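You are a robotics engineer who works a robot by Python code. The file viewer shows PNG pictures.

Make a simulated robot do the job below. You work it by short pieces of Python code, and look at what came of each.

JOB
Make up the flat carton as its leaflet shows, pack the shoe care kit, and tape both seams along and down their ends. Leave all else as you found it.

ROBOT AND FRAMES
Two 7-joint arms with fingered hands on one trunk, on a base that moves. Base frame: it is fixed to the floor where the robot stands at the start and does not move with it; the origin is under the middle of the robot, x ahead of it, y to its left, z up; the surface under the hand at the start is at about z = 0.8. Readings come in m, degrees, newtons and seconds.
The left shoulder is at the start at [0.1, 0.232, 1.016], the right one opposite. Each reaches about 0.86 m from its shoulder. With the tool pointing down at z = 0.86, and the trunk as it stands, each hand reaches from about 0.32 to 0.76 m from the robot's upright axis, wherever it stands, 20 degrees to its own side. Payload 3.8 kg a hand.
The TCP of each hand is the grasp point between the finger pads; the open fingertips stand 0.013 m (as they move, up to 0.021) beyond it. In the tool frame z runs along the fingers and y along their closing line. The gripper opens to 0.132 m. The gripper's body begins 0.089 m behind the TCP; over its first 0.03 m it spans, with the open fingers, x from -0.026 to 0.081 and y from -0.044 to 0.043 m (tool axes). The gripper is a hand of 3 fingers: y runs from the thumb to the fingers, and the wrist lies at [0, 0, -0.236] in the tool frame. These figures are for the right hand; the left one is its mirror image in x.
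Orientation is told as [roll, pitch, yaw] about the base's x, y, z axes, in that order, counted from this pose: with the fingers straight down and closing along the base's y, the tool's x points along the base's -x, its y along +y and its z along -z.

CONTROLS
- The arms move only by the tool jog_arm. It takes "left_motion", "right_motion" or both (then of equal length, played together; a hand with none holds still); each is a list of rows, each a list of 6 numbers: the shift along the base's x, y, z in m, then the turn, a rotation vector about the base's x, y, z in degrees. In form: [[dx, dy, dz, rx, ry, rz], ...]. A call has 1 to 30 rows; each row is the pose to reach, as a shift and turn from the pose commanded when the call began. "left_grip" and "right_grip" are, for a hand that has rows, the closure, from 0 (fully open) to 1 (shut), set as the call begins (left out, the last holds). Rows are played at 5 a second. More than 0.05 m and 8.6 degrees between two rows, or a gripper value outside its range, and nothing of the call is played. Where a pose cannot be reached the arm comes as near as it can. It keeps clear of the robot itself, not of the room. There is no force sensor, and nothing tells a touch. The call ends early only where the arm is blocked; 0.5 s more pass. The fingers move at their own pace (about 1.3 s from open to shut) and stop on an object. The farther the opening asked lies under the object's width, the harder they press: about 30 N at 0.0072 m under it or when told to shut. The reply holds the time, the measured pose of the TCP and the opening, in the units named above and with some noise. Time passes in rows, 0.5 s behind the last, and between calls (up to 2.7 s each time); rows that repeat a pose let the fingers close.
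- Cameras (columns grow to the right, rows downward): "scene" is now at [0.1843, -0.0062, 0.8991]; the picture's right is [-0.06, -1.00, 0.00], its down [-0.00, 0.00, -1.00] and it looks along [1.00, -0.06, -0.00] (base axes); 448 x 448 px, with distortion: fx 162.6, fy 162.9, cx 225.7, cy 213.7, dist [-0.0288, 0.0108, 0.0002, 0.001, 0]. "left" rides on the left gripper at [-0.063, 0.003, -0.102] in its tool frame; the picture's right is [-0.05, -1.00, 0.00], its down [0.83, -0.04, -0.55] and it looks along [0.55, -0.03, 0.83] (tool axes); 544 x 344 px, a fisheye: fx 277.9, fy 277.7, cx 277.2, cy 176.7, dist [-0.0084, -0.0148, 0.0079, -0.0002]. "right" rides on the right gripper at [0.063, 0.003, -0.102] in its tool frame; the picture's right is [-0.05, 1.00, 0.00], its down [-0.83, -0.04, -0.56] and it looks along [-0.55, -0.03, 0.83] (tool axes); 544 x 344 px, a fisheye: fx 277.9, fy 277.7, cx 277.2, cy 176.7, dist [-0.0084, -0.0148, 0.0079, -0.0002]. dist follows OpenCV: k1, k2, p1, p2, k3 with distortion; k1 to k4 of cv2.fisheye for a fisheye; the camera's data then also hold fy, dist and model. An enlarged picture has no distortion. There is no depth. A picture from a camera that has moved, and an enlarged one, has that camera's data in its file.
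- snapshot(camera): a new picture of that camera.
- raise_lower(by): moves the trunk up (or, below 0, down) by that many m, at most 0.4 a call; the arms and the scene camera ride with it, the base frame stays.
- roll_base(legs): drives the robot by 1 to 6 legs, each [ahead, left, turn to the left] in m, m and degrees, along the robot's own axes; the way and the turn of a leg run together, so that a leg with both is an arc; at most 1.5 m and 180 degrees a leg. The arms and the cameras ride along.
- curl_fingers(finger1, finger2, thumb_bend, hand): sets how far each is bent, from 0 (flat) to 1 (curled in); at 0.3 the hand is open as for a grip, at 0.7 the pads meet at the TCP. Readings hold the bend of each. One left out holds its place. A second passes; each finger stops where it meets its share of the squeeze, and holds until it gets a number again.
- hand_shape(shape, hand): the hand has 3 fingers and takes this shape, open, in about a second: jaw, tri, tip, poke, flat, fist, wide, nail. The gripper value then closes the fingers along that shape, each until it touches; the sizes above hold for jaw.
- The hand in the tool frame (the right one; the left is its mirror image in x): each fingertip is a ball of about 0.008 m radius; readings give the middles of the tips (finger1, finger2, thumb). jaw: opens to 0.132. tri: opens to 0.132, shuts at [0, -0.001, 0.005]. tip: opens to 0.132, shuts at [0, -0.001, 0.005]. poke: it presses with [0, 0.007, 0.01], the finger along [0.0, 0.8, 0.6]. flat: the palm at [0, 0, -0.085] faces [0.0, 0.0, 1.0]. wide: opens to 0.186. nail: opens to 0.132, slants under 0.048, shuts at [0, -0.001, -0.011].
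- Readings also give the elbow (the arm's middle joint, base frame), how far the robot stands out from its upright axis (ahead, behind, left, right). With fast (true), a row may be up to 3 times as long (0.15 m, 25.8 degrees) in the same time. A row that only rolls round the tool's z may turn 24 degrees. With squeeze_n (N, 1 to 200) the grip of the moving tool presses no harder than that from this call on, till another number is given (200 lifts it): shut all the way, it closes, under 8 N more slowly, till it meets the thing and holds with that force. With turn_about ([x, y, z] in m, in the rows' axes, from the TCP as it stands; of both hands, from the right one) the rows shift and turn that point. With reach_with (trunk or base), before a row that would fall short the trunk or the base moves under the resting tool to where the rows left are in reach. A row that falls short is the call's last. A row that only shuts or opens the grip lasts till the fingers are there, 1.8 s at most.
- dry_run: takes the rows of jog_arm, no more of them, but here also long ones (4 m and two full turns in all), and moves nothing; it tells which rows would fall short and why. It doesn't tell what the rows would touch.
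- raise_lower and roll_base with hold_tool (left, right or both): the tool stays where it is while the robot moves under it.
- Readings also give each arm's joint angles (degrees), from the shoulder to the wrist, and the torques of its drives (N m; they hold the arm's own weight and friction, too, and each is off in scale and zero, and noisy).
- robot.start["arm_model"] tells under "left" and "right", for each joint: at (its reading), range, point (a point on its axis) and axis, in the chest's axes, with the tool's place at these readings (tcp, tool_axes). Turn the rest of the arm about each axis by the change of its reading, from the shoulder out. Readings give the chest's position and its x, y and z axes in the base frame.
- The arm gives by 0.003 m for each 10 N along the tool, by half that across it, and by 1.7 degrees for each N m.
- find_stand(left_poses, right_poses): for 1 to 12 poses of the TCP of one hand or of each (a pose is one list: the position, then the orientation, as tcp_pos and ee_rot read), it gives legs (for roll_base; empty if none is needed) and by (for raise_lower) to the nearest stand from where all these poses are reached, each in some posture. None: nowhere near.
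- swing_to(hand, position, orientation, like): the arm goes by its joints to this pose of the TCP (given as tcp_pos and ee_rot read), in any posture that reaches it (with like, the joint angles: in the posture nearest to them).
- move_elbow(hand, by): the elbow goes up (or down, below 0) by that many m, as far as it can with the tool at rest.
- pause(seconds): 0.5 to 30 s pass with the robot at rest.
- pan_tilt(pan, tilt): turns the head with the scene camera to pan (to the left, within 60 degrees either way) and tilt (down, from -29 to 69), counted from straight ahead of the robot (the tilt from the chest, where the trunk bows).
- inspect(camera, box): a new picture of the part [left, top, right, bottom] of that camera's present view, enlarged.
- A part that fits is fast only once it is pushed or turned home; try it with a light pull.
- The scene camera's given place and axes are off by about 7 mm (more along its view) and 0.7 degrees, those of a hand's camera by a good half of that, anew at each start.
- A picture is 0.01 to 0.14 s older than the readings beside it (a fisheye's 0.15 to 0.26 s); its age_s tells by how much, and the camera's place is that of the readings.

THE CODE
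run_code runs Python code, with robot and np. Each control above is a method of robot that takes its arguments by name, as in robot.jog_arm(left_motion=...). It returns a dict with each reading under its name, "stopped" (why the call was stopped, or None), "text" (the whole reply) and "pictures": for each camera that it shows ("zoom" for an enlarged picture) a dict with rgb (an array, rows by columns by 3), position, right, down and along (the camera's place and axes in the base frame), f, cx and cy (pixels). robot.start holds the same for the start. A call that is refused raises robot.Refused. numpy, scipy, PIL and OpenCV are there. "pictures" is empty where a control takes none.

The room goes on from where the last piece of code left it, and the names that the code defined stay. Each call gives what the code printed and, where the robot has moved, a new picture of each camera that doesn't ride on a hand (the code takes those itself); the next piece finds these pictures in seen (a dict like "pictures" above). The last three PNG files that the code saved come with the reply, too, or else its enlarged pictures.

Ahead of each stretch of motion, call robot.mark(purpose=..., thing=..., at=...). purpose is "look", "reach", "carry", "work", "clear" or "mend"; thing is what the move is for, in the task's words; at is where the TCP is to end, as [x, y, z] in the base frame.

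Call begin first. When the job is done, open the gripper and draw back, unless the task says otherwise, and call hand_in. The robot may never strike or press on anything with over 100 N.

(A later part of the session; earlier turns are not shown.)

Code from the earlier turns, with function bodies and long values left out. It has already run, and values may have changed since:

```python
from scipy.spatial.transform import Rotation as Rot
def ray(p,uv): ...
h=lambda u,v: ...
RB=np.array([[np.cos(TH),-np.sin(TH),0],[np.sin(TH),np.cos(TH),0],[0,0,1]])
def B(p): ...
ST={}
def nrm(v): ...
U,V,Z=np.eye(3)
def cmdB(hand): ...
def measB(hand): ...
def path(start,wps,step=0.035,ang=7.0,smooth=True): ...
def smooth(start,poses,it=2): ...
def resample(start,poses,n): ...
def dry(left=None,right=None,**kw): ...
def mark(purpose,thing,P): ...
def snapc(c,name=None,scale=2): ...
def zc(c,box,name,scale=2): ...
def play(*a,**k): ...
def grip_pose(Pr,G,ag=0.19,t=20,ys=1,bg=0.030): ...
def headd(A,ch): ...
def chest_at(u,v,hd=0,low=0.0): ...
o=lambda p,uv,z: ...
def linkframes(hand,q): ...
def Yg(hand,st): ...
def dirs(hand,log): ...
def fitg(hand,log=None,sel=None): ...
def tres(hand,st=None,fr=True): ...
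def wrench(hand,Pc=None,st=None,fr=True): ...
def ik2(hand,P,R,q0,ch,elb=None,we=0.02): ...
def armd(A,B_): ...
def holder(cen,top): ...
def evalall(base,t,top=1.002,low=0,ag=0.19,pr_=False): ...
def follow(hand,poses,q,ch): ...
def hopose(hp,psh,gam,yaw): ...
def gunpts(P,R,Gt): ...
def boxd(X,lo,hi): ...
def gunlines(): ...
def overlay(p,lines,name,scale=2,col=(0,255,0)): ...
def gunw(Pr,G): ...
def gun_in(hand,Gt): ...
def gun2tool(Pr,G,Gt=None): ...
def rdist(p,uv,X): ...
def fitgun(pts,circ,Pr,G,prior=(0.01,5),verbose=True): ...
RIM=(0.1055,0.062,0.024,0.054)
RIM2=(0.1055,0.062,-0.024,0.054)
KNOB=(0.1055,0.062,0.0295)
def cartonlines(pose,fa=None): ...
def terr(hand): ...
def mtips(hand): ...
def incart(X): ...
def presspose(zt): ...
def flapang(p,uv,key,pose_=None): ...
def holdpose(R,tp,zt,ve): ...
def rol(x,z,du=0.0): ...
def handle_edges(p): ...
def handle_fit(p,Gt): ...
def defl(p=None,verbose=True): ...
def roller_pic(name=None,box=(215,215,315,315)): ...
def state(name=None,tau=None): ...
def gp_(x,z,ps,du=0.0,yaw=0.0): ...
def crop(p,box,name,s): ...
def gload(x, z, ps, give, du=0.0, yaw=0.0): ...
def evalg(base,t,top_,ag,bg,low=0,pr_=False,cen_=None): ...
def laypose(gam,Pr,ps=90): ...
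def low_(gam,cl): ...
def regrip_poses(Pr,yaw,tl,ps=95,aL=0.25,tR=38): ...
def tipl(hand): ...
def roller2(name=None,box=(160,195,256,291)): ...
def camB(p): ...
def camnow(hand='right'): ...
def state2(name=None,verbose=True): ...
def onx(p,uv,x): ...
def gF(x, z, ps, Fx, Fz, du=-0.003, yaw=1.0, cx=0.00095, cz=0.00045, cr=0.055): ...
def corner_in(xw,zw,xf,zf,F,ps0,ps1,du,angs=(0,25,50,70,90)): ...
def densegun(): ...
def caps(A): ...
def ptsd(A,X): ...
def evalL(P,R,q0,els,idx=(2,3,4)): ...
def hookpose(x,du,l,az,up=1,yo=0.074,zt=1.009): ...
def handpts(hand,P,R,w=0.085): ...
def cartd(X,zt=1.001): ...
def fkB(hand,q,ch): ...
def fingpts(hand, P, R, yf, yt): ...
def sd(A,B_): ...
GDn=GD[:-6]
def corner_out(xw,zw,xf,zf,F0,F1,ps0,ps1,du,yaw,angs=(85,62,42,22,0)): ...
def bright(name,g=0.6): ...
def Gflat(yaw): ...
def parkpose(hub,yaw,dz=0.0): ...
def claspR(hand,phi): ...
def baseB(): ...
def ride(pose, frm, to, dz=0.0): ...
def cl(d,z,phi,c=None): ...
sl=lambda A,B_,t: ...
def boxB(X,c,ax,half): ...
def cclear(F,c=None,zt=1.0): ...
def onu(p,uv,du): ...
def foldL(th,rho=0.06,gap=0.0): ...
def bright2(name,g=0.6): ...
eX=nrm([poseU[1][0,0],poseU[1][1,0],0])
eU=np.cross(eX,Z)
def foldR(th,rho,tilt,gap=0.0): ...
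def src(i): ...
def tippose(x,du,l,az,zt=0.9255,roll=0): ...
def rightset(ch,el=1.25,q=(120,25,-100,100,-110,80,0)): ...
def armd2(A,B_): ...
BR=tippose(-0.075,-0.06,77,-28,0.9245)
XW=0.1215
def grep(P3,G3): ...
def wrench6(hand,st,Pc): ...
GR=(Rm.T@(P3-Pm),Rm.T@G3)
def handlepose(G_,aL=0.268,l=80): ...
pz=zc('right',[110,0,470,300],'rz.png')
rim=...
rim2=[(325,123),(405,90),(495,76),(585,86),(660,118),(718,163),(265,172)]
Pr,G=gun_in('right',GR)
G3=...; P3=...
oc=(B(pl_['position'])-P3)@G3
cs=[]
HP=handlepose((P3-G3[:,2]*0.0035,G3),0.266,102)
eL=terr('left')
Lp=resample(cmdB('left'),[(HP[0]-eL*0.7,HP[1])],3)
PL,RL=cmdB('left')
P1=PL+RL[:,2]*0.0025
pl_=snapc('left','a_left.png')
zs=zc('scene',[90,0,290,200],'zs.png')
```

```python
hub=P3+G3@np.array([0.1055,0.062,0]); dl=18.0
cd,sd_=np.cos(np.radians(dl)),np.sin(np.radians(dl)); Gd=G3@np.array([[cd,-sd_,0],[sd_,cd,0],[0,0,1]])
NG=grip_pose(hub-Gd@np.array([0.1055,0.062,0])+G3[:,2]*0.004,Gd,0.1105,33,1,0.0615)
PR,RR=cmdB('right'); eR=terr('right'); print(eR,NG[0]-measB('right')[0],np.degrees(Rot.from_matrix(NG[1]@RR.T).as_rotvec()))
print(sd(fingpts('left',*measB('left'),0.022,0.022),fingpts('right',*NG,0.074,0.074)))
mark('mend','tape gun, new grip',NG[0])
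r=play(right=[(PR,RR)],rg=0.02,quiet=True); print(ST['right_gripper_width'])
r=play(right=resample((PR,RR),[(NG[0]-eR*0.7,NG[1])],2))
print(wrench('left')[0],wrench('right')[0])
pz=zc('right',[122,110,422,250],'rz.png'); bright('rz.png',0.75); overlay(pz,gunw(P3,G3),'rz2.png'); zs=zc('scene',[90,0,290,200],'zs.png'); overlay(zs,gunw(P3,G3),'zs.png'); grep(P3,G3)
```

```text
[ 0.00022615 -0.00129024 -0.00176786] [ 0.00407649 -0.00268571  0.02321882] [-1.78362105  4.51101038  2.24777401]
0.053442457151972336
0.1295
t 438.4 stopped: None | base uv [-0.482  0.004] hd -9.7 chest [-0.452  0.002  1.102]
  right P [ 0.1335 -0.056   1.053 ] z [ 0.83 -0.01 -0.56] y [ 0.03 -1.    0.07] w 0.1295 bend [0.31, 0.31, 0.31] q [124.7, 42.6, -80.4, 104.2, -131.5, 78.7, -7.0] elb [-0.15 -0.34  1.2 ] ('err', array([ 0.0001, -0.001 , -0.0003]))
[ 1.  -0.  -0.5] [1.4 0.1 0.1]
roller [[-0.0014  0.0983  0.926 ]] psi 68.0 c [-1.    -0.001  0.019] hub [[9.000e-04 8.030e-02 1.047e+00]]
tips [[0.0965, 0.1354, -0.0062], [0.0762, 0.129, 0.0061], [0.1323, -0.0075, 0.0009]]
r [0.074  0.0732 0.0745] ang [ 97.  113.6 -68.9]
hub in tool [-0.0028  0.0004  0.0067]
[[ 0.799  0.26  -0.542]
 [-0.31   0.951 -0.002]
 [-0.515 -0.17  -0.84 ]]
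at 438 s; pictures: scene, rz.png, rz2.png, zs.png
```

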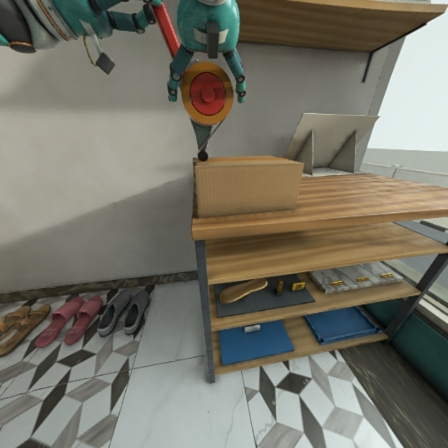

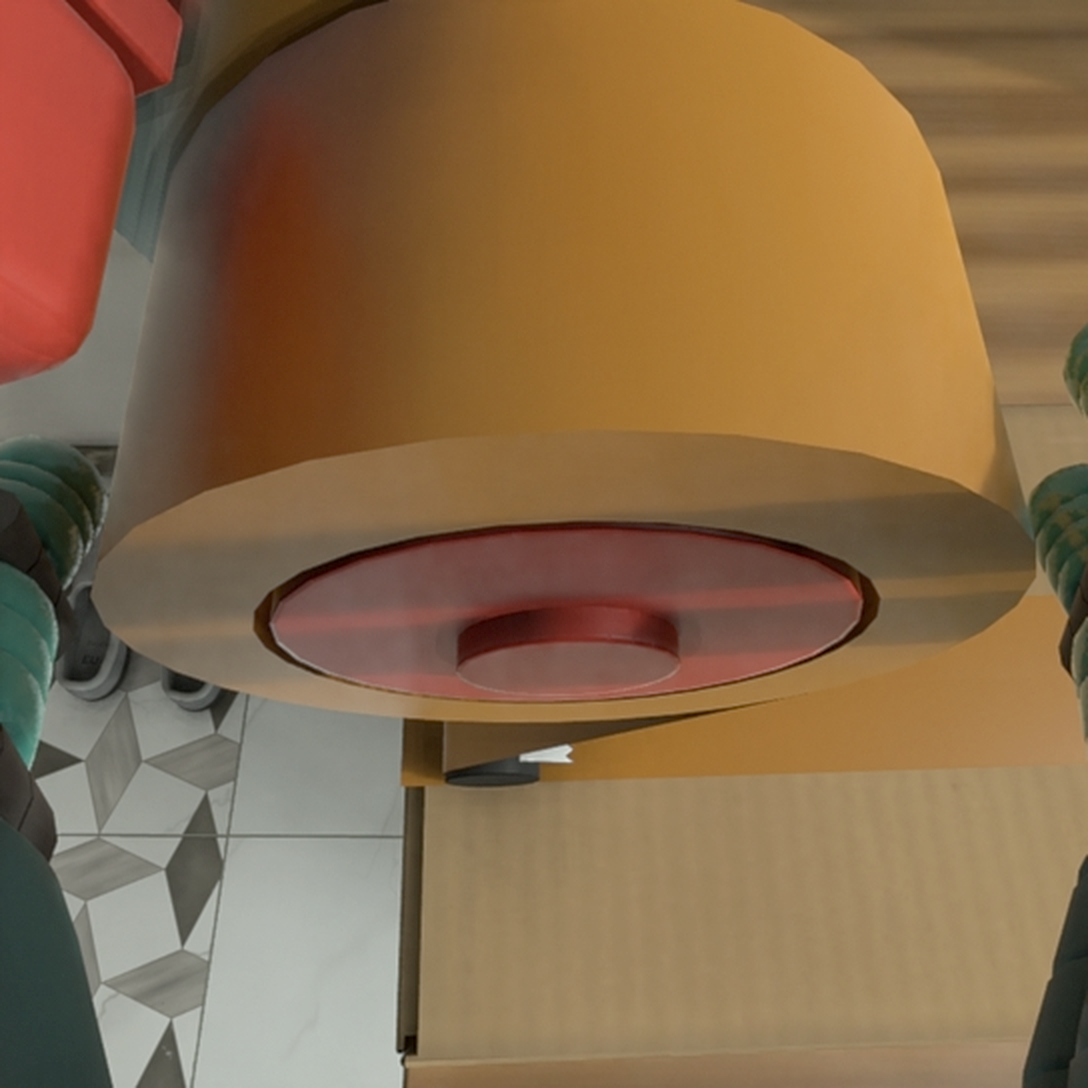

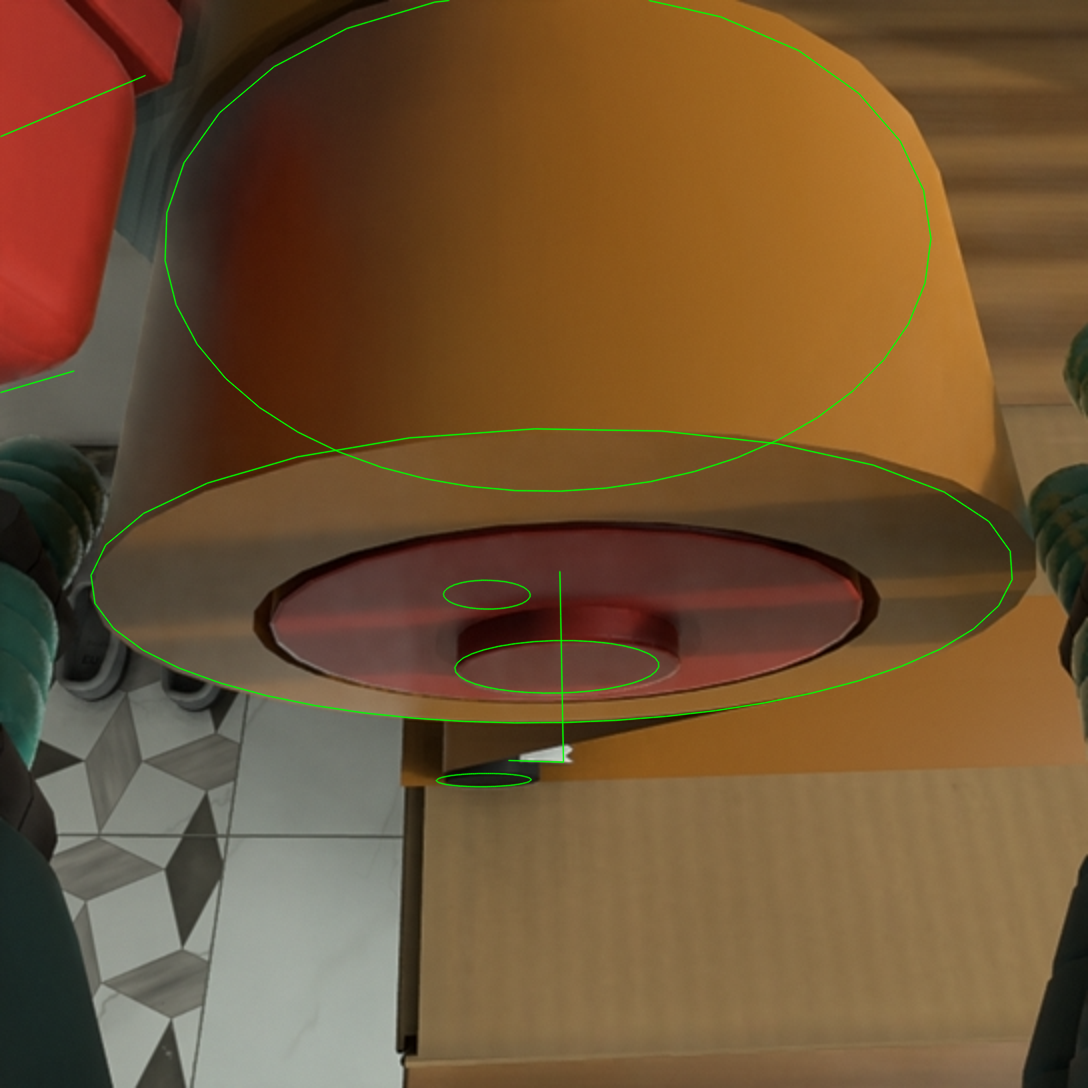

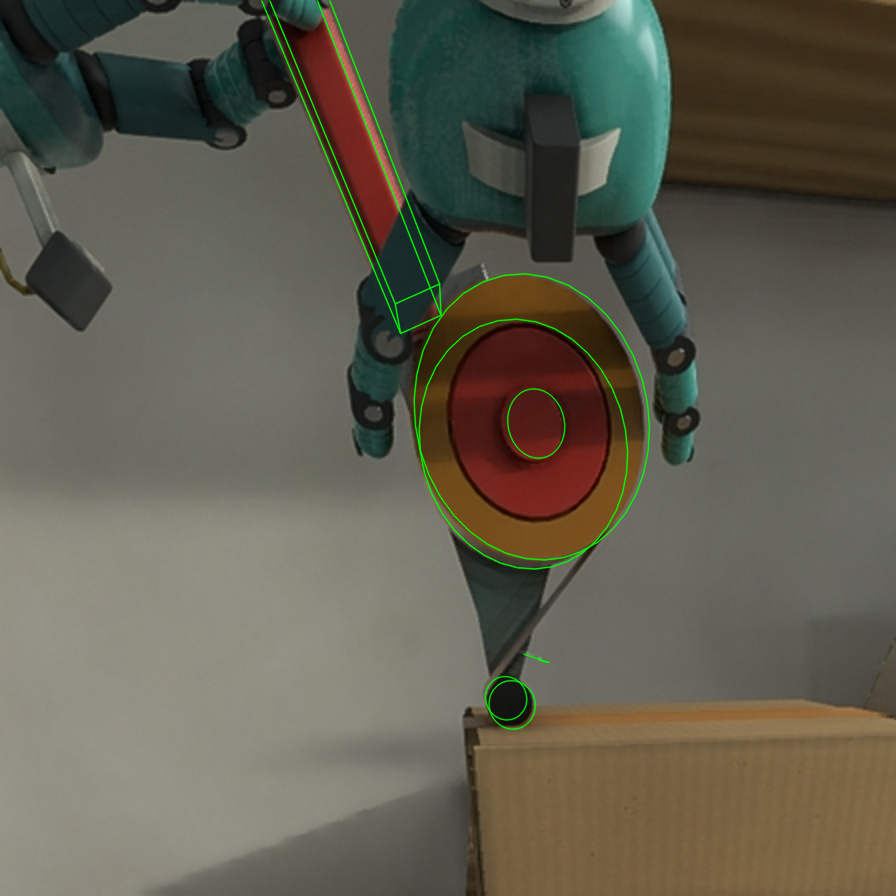

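```python
PR,RR=cmdB('right'); P1=PR+RR[:,1]*0.0006
mark('mend','tape gun, new grip',P1)
r=play(right=[(P1,RR)]*6,rg=1.0,squeeze_n=200,quiet=True); print(ST['right_gripper_width'])
if ST['right_gripper_width']>0.101: r=play(right=[(P1,RR)],rg=1.0,quiet=True)
print(ST['right_gripper_width'],ST['right_fingertips'],wrench('left')[0],wrench('right')[0]); grep(P3,G3)
pz=zc('right',[122,110,422,250],'rz.png'); bright('rz.png',0.75)
```

```text
0.0969
0.0969 [[0.012, 0.0564, 0.0065], [-0.0119, 0.0568, 0.0053], [-0.0004, -0.059, 0.0044]] [ 1.2 -2.1 -3. ] [1.2 1.1 1.3]
roller [[-0.0014  0.0983  0.926 ]] psi 68.0 c [-1.    -0.001  0.019] hub [[9.000e-04 8.030e-02 1.047e+00]]
tips [[0.1003, 0.1207, -0.0086], [0.0817, 0.1151, 0.0054], [0.1274, 0.0082, -0.0004]]
r [0.059  0.0581 0.0581] ang [ 95.1 114.1 -67.9]
hub in tool [-0.0039 -0.001   0.0064]
[[ 0.797  0.262 -0.544]
 [-0.311  0.95   0.002]
 [-0.517 -0.168 -0.839]]
at 441 s; pictures: scene, rz.png
```

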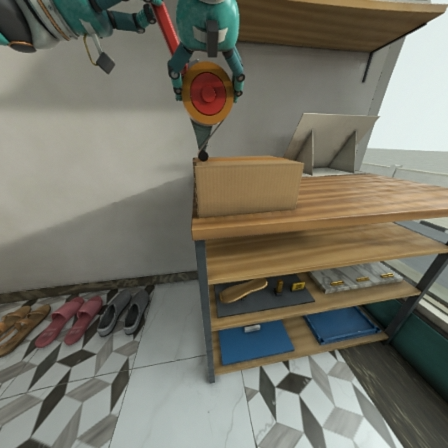

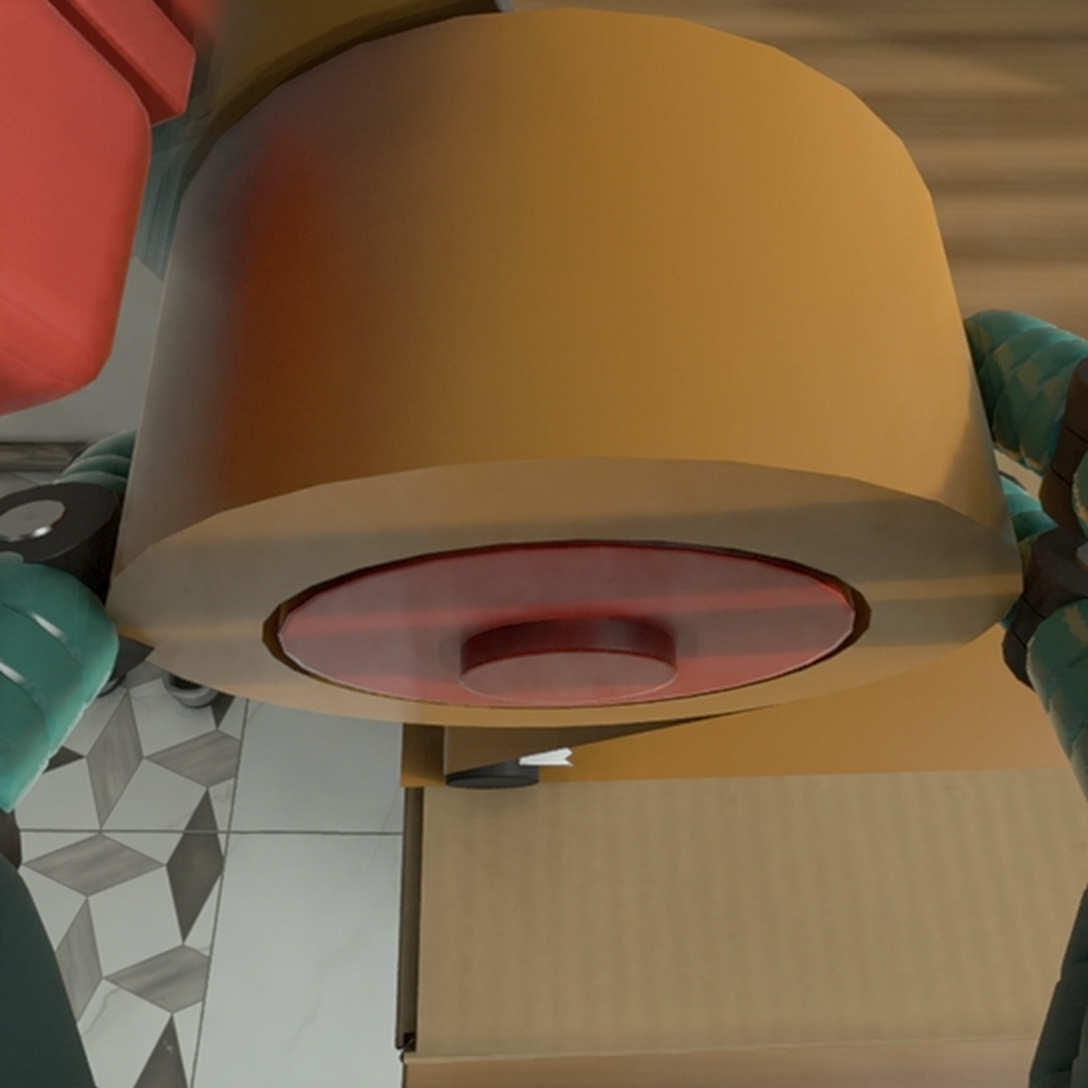

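```python
Pm,Rm=measB('right'); GR=(Rm.T@(P3-Pm),Rm.T@G3); GR0=GR; ER=terr('right'); print(ER)
RNOW=np.r_[fingpts('right',Pm,Rm,0.058,0.058),np.c_[P3+GDn@G3.T,np.full(len(GDn),0.002)]]
PL,RL=cmdB('left'); RBr=BR[1]; hov=(BR[0]+Z*0.008+eU*0.001,RBr)
L3=path((PL,RL),[(PL-RL[:,2]*0.04,RL,0.04),(rol(0.245,1.15,-0.015),sl(RL,RBr,0.15),0.042),(rol(0.245,1.06,-0.05),sl(RL,RBr,0.5),0.042),(rol(0.165,0.958,-0.075),sl(RL,RBr,0.9),0.042),(BR[0]+eX*0.11-eU*0.014+Z*0.011,RBr,0.042),(hov[0],RBr,0.036)],ang=8.3); L3=L3[:1]+smooth(L3[0],L3[1:],1)
print(len(L3),[float(round(sd(fingpts('left',P,R,0.035,0.035),RNOW),3)) for P,R in L3]); print([float(round(cclear(fingpts('left',P,R,0.013,0.013),zt=0.915),3)) for P,R in L3])
def endrows():
    A=[gF(x,0.9258,p_,0,4,du=-0.0005,yaw=0) for x,p_ in zip(np.linspace(0.099,0.114,5)[1:],np.linspace(68,41,5)[1:])]
    A+=[gp_(0.125,0.9262,39,-0.0005),gp_(0.135,0.9225,38,-0.0005,0.4),gp_(0.140,0.914,37,-0.0005,0.8),gp_(0.1395,0.905,36,-0.0005,0.8)]
    Bq=[gF(XW+0.012,0.903,36,4.5,0,du=-0.0005,yaw=0.8)]+[gF(XW+0.012,z,36,8.5,0,du=-0.0005,yaw=0.8) for z in(0.903,0.902,0.894,0.885,0.875,0.865,0.856)]
    Cq=[gF(XW+dx,z,p_,7.5,0,du=0,yaw=0.8) for dx,z,p_ in((0.0118,0.856,41),(0.012,0.856,46.5),(0.0142,0.857,52),(0.016,0.858,56))]
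    return A,Bq,Cq
A_,Bq,Cq=endrows(); BRp=(BR[0]-Z*0.012,RBr); Rall=A_+Bq[1::3]+Cq[1::2]
L3s=L3[1::2]+[L3[-1]]
r=dry(left=L3s+[BRp]*len(Rall),right=[cmdB('right')]*len(L3s)+Rall)
```

```text
[ 0.00098006 -0.00168639  0.00060183]
17 [0.018, 0.04, 0.06, 0.074, 0.069, 0.064, 0.056, 0.058, 0.063, 0.06, 0.043, 0.017, 0.016, 0.029, 0.044, 0.055, 0.068]
[0.228, 0.237, 0.237, 0.215, 0.189, 0.162, 0.132, 0.099, 0.066, 0.035, 0.019, 0.016, 0.013, 0.012, 0.011, 0.01, 0.009]
every row is in reach
left fingertips at the last pose, as now bent (base frame): [[0.433, -0.024, 0.912], [0.438, -0.026, 0.936], [0.45, 0.017, 0.924]]
right fingertips at the last pose, as now bent (base frame): [[0.478, 0.16, 1.01], [0.467, 0.15, 0.991], [0.453, 0.263, 0.964]]
at 441 s; pictures: scene
```

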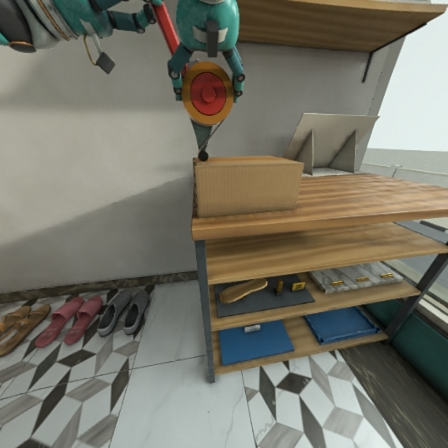

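```python
mark('clear','tape gun handle',L3[9][0])
r=play(left=[(PL,RL)],lg=0.72,quiet=True)
r=play(left=L3[:10])
print(ST['right_fingertips'],wrench('right')[0])
pz=zc('right',[122,110,422,250],'rz.png'); bright('rz.png',0.75)
Rall=A_+Bq[1::3]+Cq[1::2]
r=dry(left=L3[10:]+[BRp]*len(Rall),right=[cmdB('right')]*len(L3[10:])+Rall)
```

```text
t 445.0 stopped: None | base uv [-0.482  0.004] hd -9.7 chest [-0.452  0.002  1.102]
  left P [0.0611 0.0207 0.9629] z [ 0.81 -0.56 -0.18] y [-0.57 -0.82  0.02] w 0.0513 bend [0.54, 0.54, 0.54] q [46.3, 55.5, -31.5, 138.9, 1.5, -55.6, -31.5] elb [-0.19  0.43  0.92] ('err', array([-0.0003, -0.0003, -0.0007]))
[[0.012, 0.0564, 0.0065], [-0.0119, 0.0568, 0.0053], [-0.0004, -0.059, 0.0044]] [-0.1 -0.5  1.2]
every row is in reach
left fingertips at the last pose, as now bent (base frame): [[0.429, -0.035, 0.912], [0.434, -0.037, 0.936], [0.454, 0.029, 0.924]]
right fingertips at the last pose, as now bent (base frame): [[0.478, 0.16, 1.01], [0.467, 0.15, 0.991], [0.453, 0.263, 0.964]]
at 445 s; pictures: scene, rz.png
```

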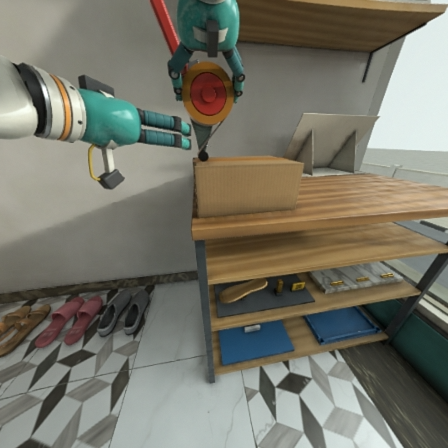

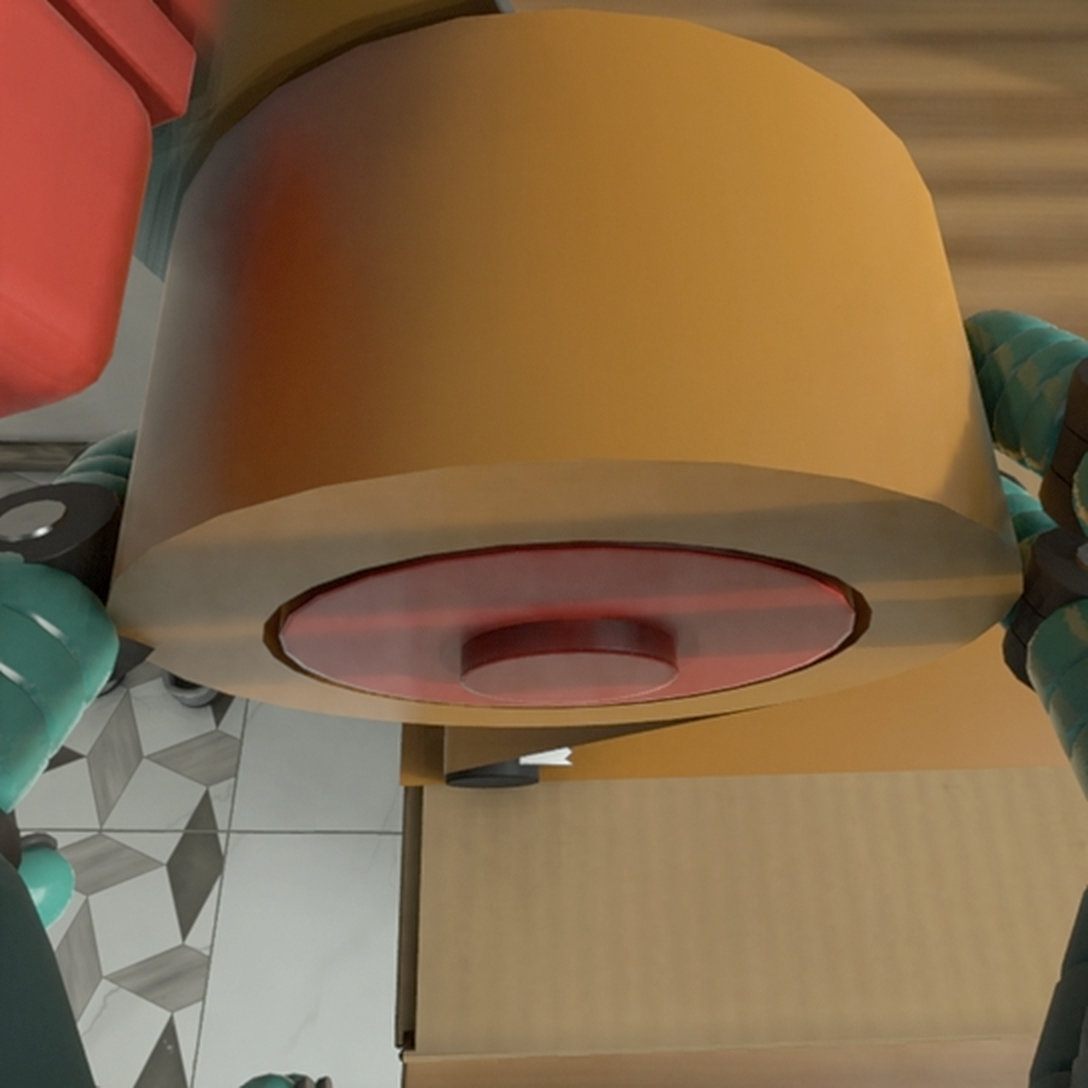

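```python
rim=[(107,612),(120,578),(160,543),(230,512),(325,486),(460,467),(600,459),(730,463),(860,479),(945,505),(1005,540),(1022,578),(1000,622),(920,668),(790,703),(650,722),(510,728),(370,721),(250,700),(175,672)]
rim2=[(320,58),(400,26),(490,12),(580,9),(680,19),(770,46),(845,85),(900,138),(930,190),(230,120)]
P3,G3=fitgun([(pz,(570,677),KNOB)],[(pz,rim,RIM),(pz,rim2,RIM2),(pz,[(446,781),(492,788),(538,780)],(0,0,0.025,0.012))],P3,G3,prior=(0.01,5))
grep(P3,G3); Pm,Rm=measB('right'); GR=(Rm.T@(P3-Pm),Rm.T@G3); GR0=GR; ER=terr('right'); print(ER)
Pc,Rc=camnow(); GC=(Rc.T@(P3-Pc),Rc.T@G3)
for uv,z in[((401,785),0.9138),((423,787),0.9135),((1080,767),0.9138)]: print(uv,incart(o(pz,uv,z)).round(4))
def roller3(name=None):
    return roller2(name,box=(195,200,291,296))
x_,p_,s_=roller3('rz2.png'); print(x_,s_)
Lq=L3[10:]+[(hov[0]-Z*0.009,RBr),(hov[0]-Z*0.015,RBr),(hov[0]-Z*0.019,RBr)]
mark('reach','carton',BR[0])
r=play(left=Lq,lg=0.95)
print(ST['left_fingertips'],incart(mtips('left')).round(4),wrench('left',mtips('left')[0])[0])
pl_=snapc('left','a_left.png')
```

```text
roller [ 0.1368 -0.0393  0.9257] shift [ 0.0021 -0.0006 -0.0003] rot [-0.1 -0.8  0.7] res [1.9 0.  0.2 0.1 0.1 0.1 0.2 0.2 0.2 0.1 0.1 0.1 0.2 0.  0.2 0.1 0.1 0.1
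 0.1 0.1 0.2 0.2 0.3 0.  0.1 0.  0.  0.1 0.  0.1 0.3 0.1 0.2 0.1]
roller [[7.000e-04 9.760e-02 9.257e-01]] psi 67.9 c [-1.    -0.013  0.005] hub [[0.0016 0.0799 1.0467]]
tips [[0.1003, 0.1207, -0.0075], [0.082, 0.1149, 0.0068], [0.1279, 0.0082, 0.0001]]
r [0.0589 0.0579 0.0583] ang [ 95.1 114.  -67.5]
hub in tool [-0.0037 -0.0009  0.0073]
[[ 0.789  0.266 -0.554]
 [-0.314  0.949  0.01 ]
 [-0.529 -0.166 -0.832]]
[ 0.00074309 -0.00195814  0.00060183]
(401, 785) [[-0.0235  0.1225  0.9138]]
(423, 787) [[-0.0241  0.1166  0.9135]]
(1080, 767) [[-0.0221 -0.0627  0.9138]]
[-0.01339751  0.02677983] [ 270  244  147   46 4828]
t 447.4 stopped: None | base uv [-0.482  0.004] hd -9.7 chest [-0.45   0.003  1.1  ]
  left P [ 0.0856 -0.202   0.932 ] z [ 0.86 -0.46 -0.21] y [-0.47 -0.88  0.01] w 0.0087 bend [0.68, 0.67, 0.67] q [69.2, 15.1, -50.2, 104.7, -18.8, -71.2, -31.0] elb [-0.14  0.19  0.88] ('err', array([-0.0003, -0.    ,  0.0057]))
[[-0.0119, 0.0106, 0.0052], [0.012, 0.0118, 0.0051], [0.0, -0.0137, 0.0039]] [[-0.0583 -0.074   0.9193]
 [-0.0546 -0.0774  0.9427]
 [-0.0451 -0.0535  0.9311]] [ 1.2  0.9 11.7]
at 447 s; pictures: scene, rz2.png, a_left.png
```

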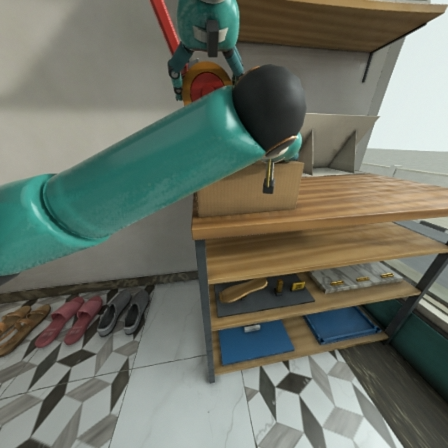

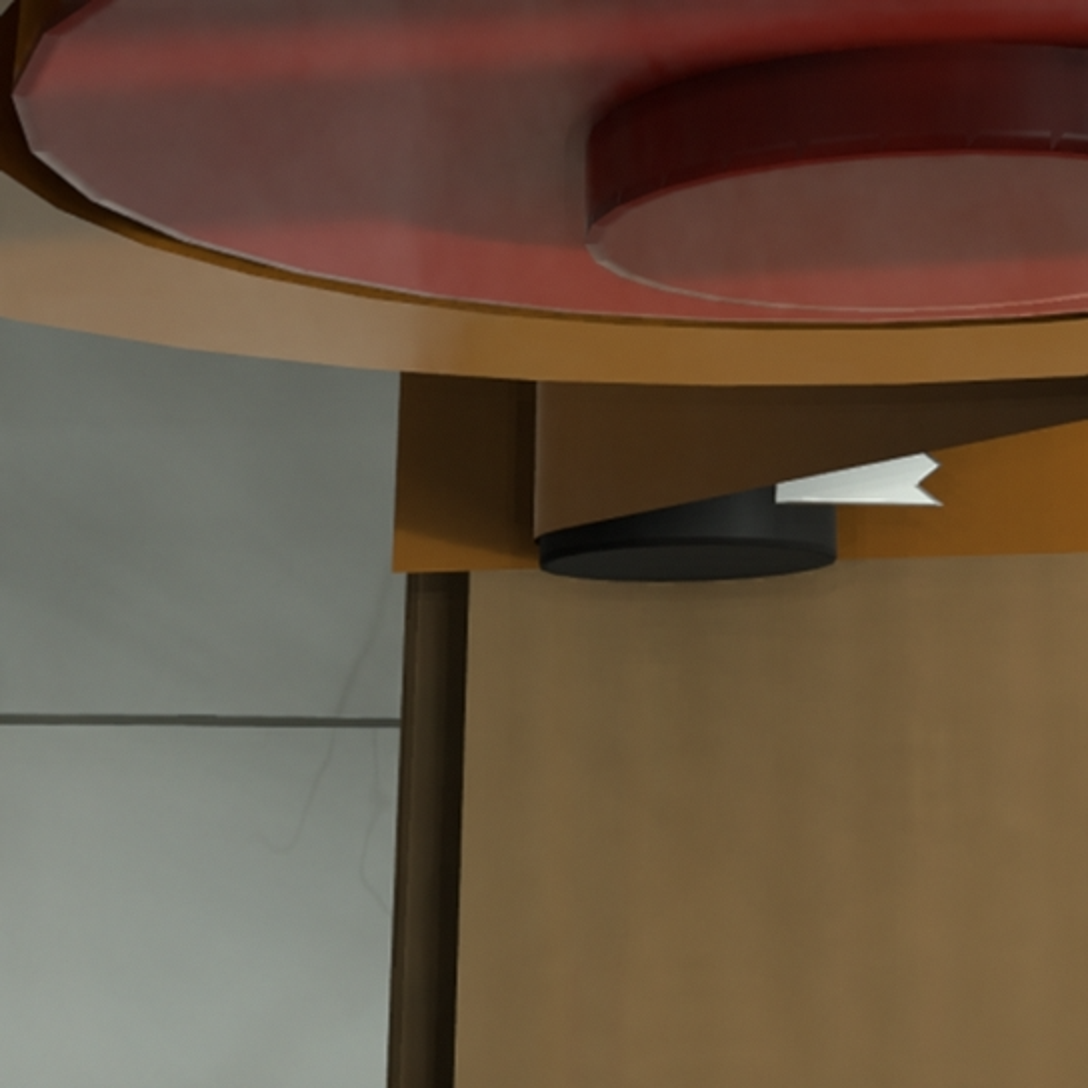

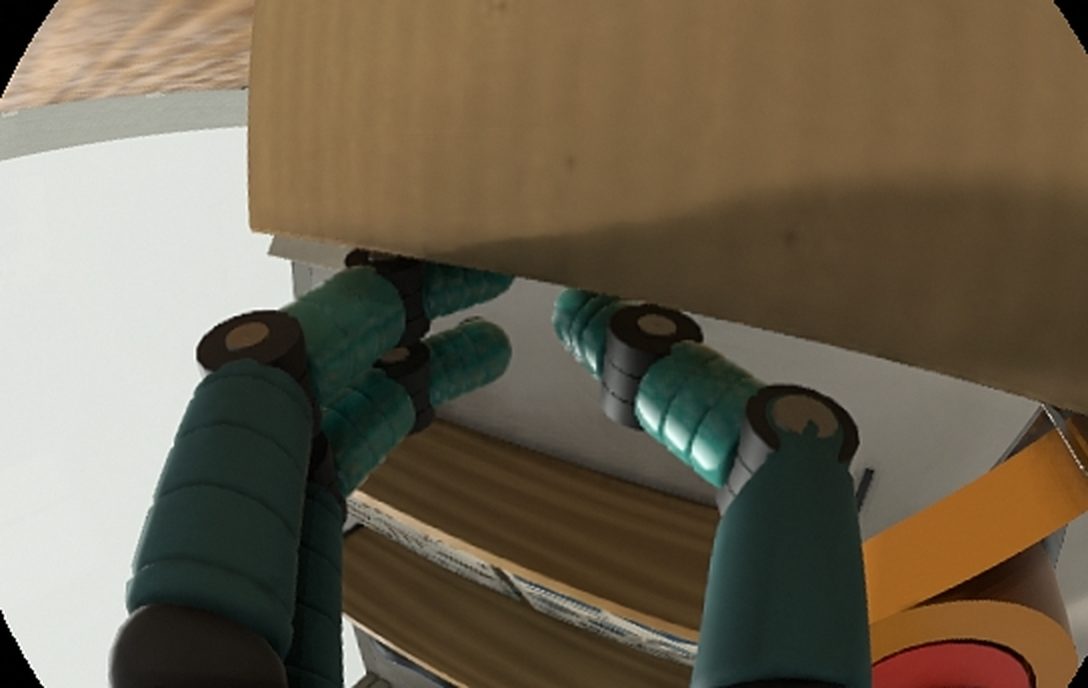

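```python
PX2=np.array([270,290.]); ER=np.array([0.0005,-0.002,-0.0005])
def state2(name=None,verbose=True):
    x,p,s_=roller3(name); Pc,Rc=camnow(); Pr,G=Pc+Rc@GC[0],Rc@GC[1]
    d=(np.array([s_[0],s_[1]+s_[3]])-PX2)*0.000163 if x is not None else np.zeros(2)
    if x is None: print('roller not found')
    t=nrm(G@np.array([-0.062,0.1055,0])); Pm=Pr+t*d[0]+G[:,2]*d[1]
    if verbose: print('t',ST['time_s'],'free roller',incart(Pr)[0].round(4),'give mm',(d*1000).round(1),'-> roller',incart(Pm)[0].round(4),'psi %.1f'%np.degrees(np.arctan2(G[2,0],G[:,0]@eX)),'c',(G[:,2]@np.c_[eU,eX,Z]).round(3),'F',wrench('right',Pm)[0],'| L',wrench('left')[0],'tips y',np.array(ST['right_fingertips'])[:,1])
    return Pm,p
A_,Bq,Cq=endrows()
PL,RL=cmdB('left'); Lq=[(PL-Z*0.002,RL)]*len(A_)
mark('work','tape the top seam',A_[-1][0])
r=play(left=Lq,right=A_)
_,p_=state2('rz.png'); bright('rz.png'); pr_=snapc('right','a_right.png')
```

```text
t 450.2 stopped: None | base uv [-0.482  0.004] hd -9.7 chest [-0.45   0.003  1.1  ]
  left P [ 0.0849 -0.2001  0.9329] z [ 0.86 -0.46 -0.2 ] y [-0.47 -0.88  0.01] w 0.0082 bend [0.68, 0.67, 0.67] q [69.0, 15.2, -50.2, 104.9, -19.3, -71.0, -30.7] elb [-0.14  0.19  0.88] ('err', array([-0.001 ,  0.0019,  0.0086]))
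  right P [0.1301 0.0558 1.0243] z [ 0.84 -0.3  -0.45] y [ 0.02 -0.81  0.58] w 0.097 bend [0.41, 0.4, 0.41] q [134.5, 11.2, -92.5, 78.3, -129.9, 91.9, -21.7] elb [-0.14 -0.16  1.2 ] ('err', array([ 0.0025, -0.0008,  0.0004]))
t 450.2 free roller [-5.000e-04  1.398e-01  9.075e-01] give mm [0.3 2.4] -> roller [-0.003   0.1395  0.9076] psi 36.1 c [-1.    -0.012  0.002] F [ 0.4 -0.3 -2.9] | L [-2.4  4.6 17.9] tips y [ 0.0554  0.0568 -0.0583]
at 450 s; pictures: scene, rz.png, a_right.png
```

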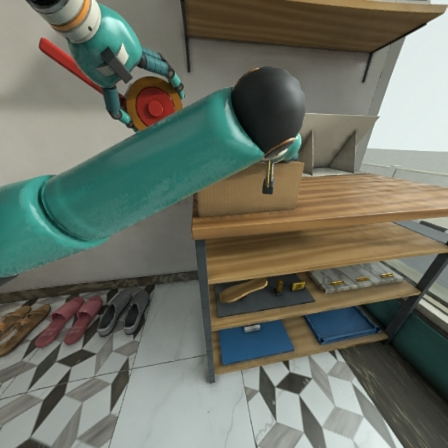

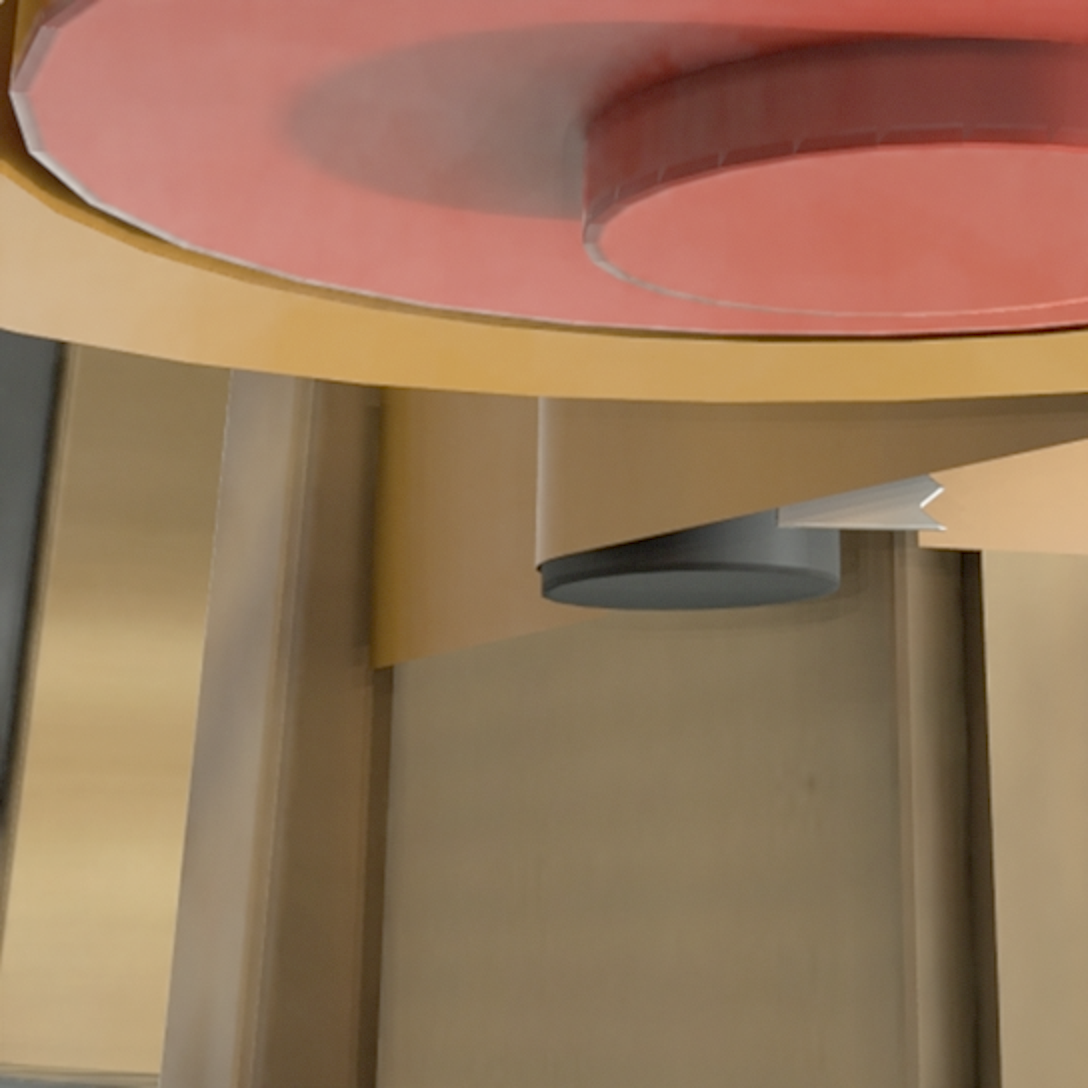

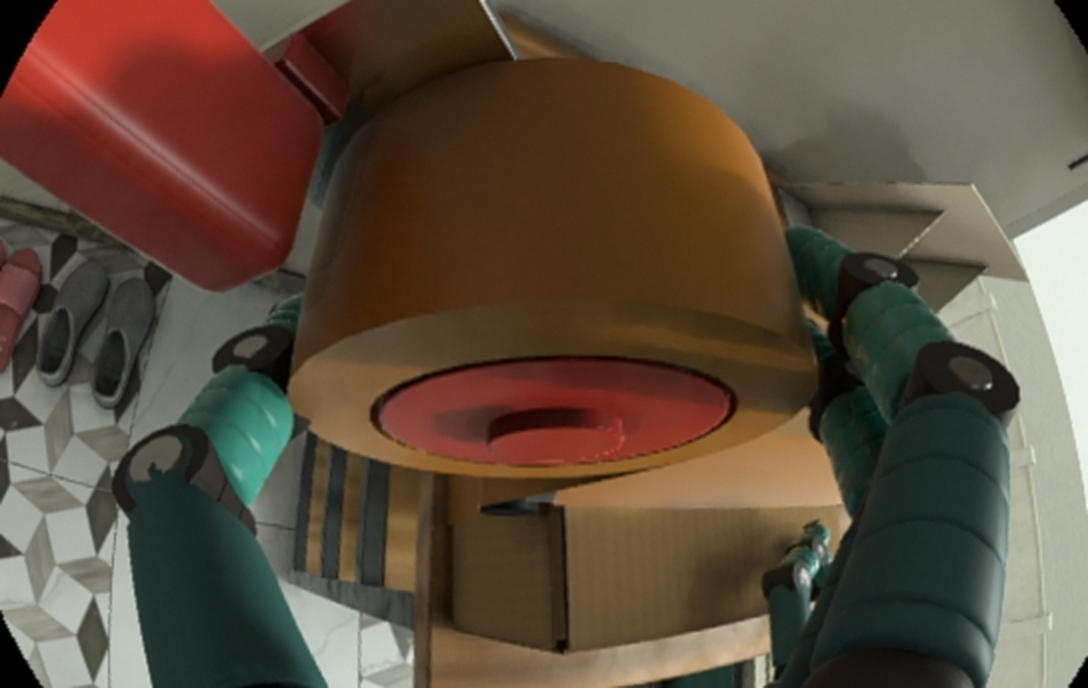

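```python
for uv,z in[((918,547),0.9138),((980,551),0.9135),((393,667),0.804),((380,1080),0.804)]: print(uv,incart(o(p_,uv,z)).round(4))
XW=0.1225
Bq=[gF(XW+0.012,0.903,36,3,0,du=0.001,yaw=0.8),gF(XW+0.012,0.902,36,6.5,0,du=0.001,yaw=0.8)]+[gF(XW+0.012,z,36,8.5,0,du=0.001,yaw=0.8) for z in(0.901,)]
mark('work','tape the top seam',Bq[-1][0])
r=play(right=Bq)
_,p_=state2('rz.png'); bright('rz.png'); pr_=snapc('right','a_right.png')
```

```text
(918, 547) [[-0.0245  0.1212  0.9138]]
(980, 551) [[-0.0245  0.1148  0.9135]]
(393, 667) [[-0.0242  0.1215  0.804 ]]
(380, 1080) [[-0.0665  0.1206  0.804 ]]
t 451.3 stopped: None | base uv [-0.482  0.004] hd -9.7 chest [-0.45   0.002  1.1  ]
  right P [0.1305 0.049  1.0191] z [ 0.85 -0.31 -0.44] y [ 0.03 -0.79  0.61] w 0.0961 bend [0.42, 0.41, 0.41] q [134.3, 11.7, -93.7, 79.1, -130.2, 92.0, -22.6] elb [-0.14 -0.16  1.2 ] ('err', array([ 0.0011,  0.0051, -0.0005]))
t 451.3 free roller [6.000e-04 1.282e-01 9.047e-01] give mm [-2.4  2. ] -> roller [-0.0014  0.1304  0.9037] psi 34.0 c [-1.    -0.019  0.005] F [-0.1  5.9 -2. ] | L [ 0.1  1.4 17.3] tips y [ 0.0549  0.0548 -0.0603]
at 451 s; pictures: scene, rz.png, a_right.png
```

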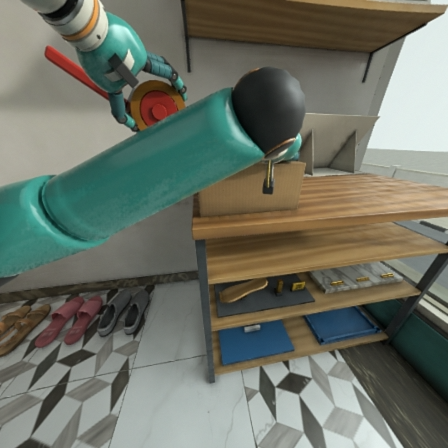

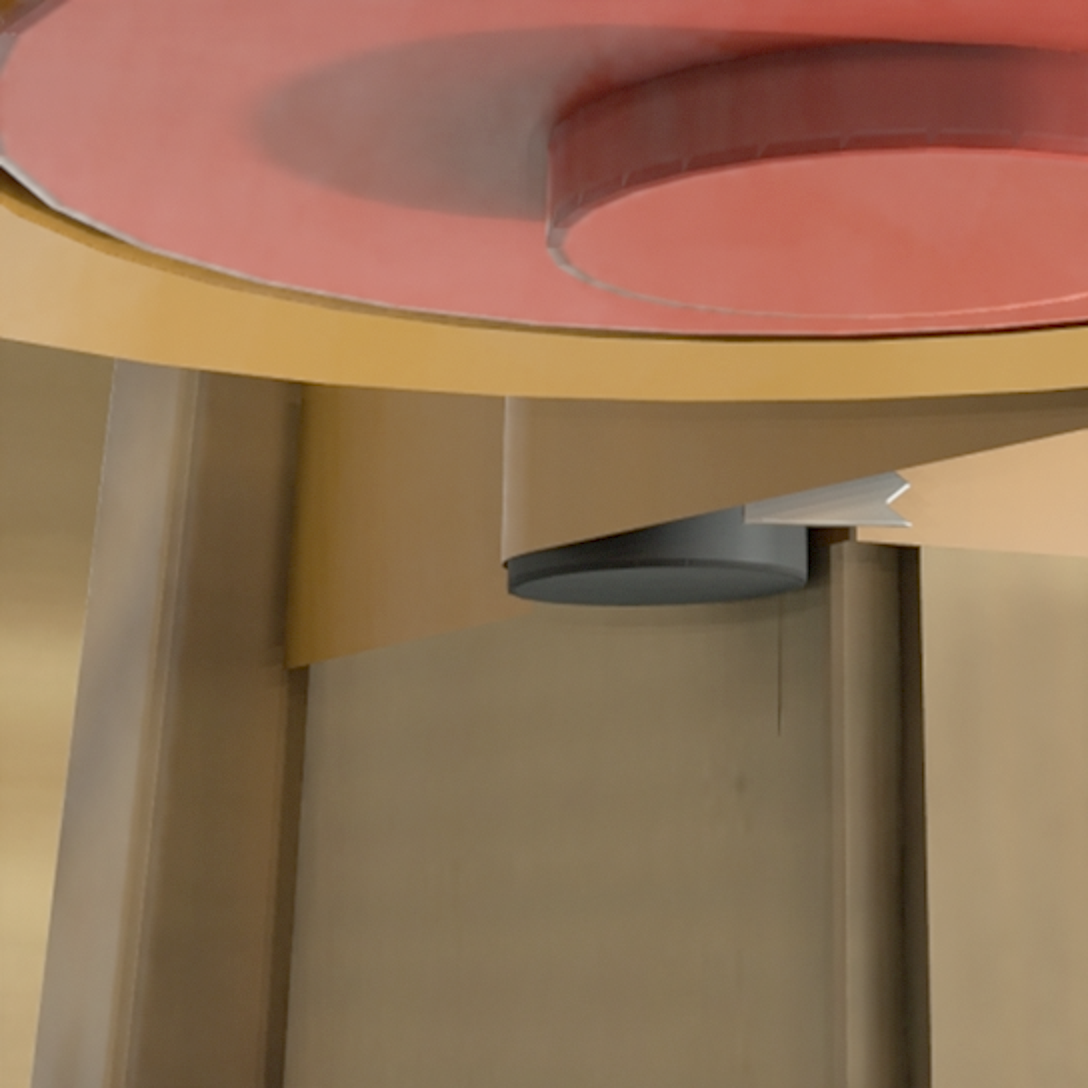

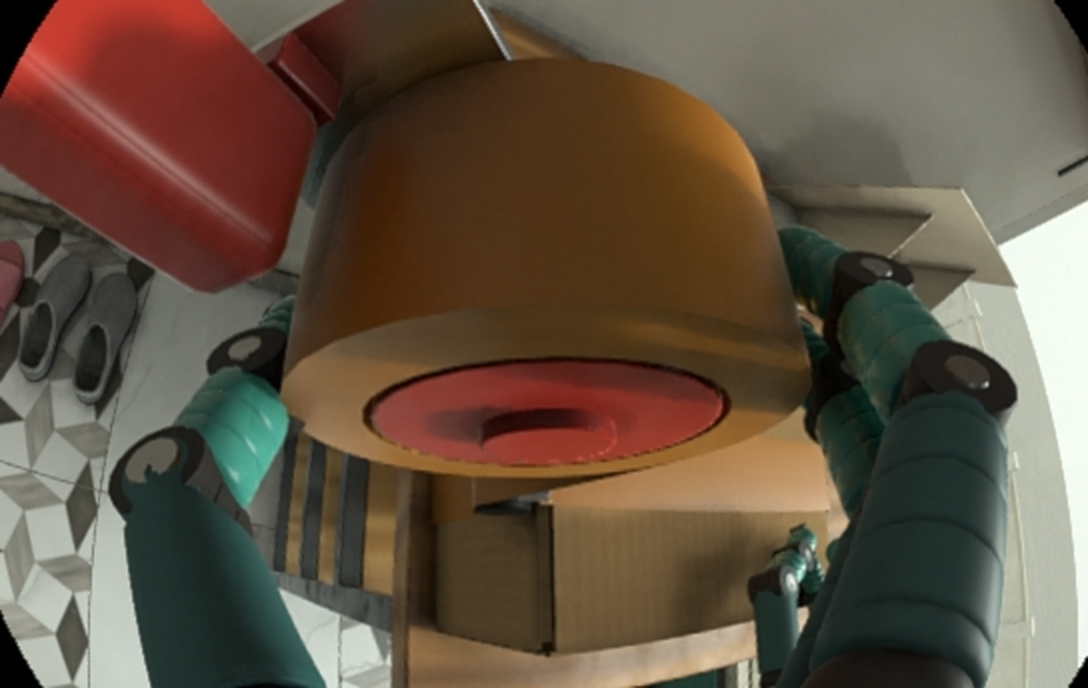

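```python
XW=0.118
Bq=[gF(XW+0.012,z,36,8.5,0,du=0.001,yaw=0.3) for z in(0.901,0.900,0.894,0.887)]
mark('work','tape the top seam',Bq[-1][0])
r=play(right=Bq)
_,p_=state2('rz.png'); bright('rz.png'); pr_=snapc('right','a_right.png'); pl_=snapc('left','a_left.png')
```

```text
t 452.6 stopped: None | base uv [-0.482  0.004] hd -9.7 chest [-4.5e-01  1.0e-03  1.1e+00]
  right P [0.1306 0.0428 1.0064] z [ 0.84 -0.31 -0.44] y [ 0.02 -0.79  0.61] w 0.0958 bend [0.42, 0.41, 0.41] q [133.2, 11.7, -94.5, 80.0, -131.0, 92.3, -20.6] elb [-0.14 -0.16  1.2 ] ('err', array([0.0006, 0.0034, 0.0008]))
t 452.6 free roller [-7.000e-04  1.237e-01  8.923e-01] give mm [-3.3  2.1] -> roller [-0.0029  0.1267  0.8909] psi 34.4 c [-1.    -0.008  0.001] F [-0.4  7.5 -1.6] | L [-2.2 -2.9 17.5] tips y [ 0.0549  0.0548 -0.0613]
at 453 s; pictures: scene, rz.png, a_right.png, a_left.png
```

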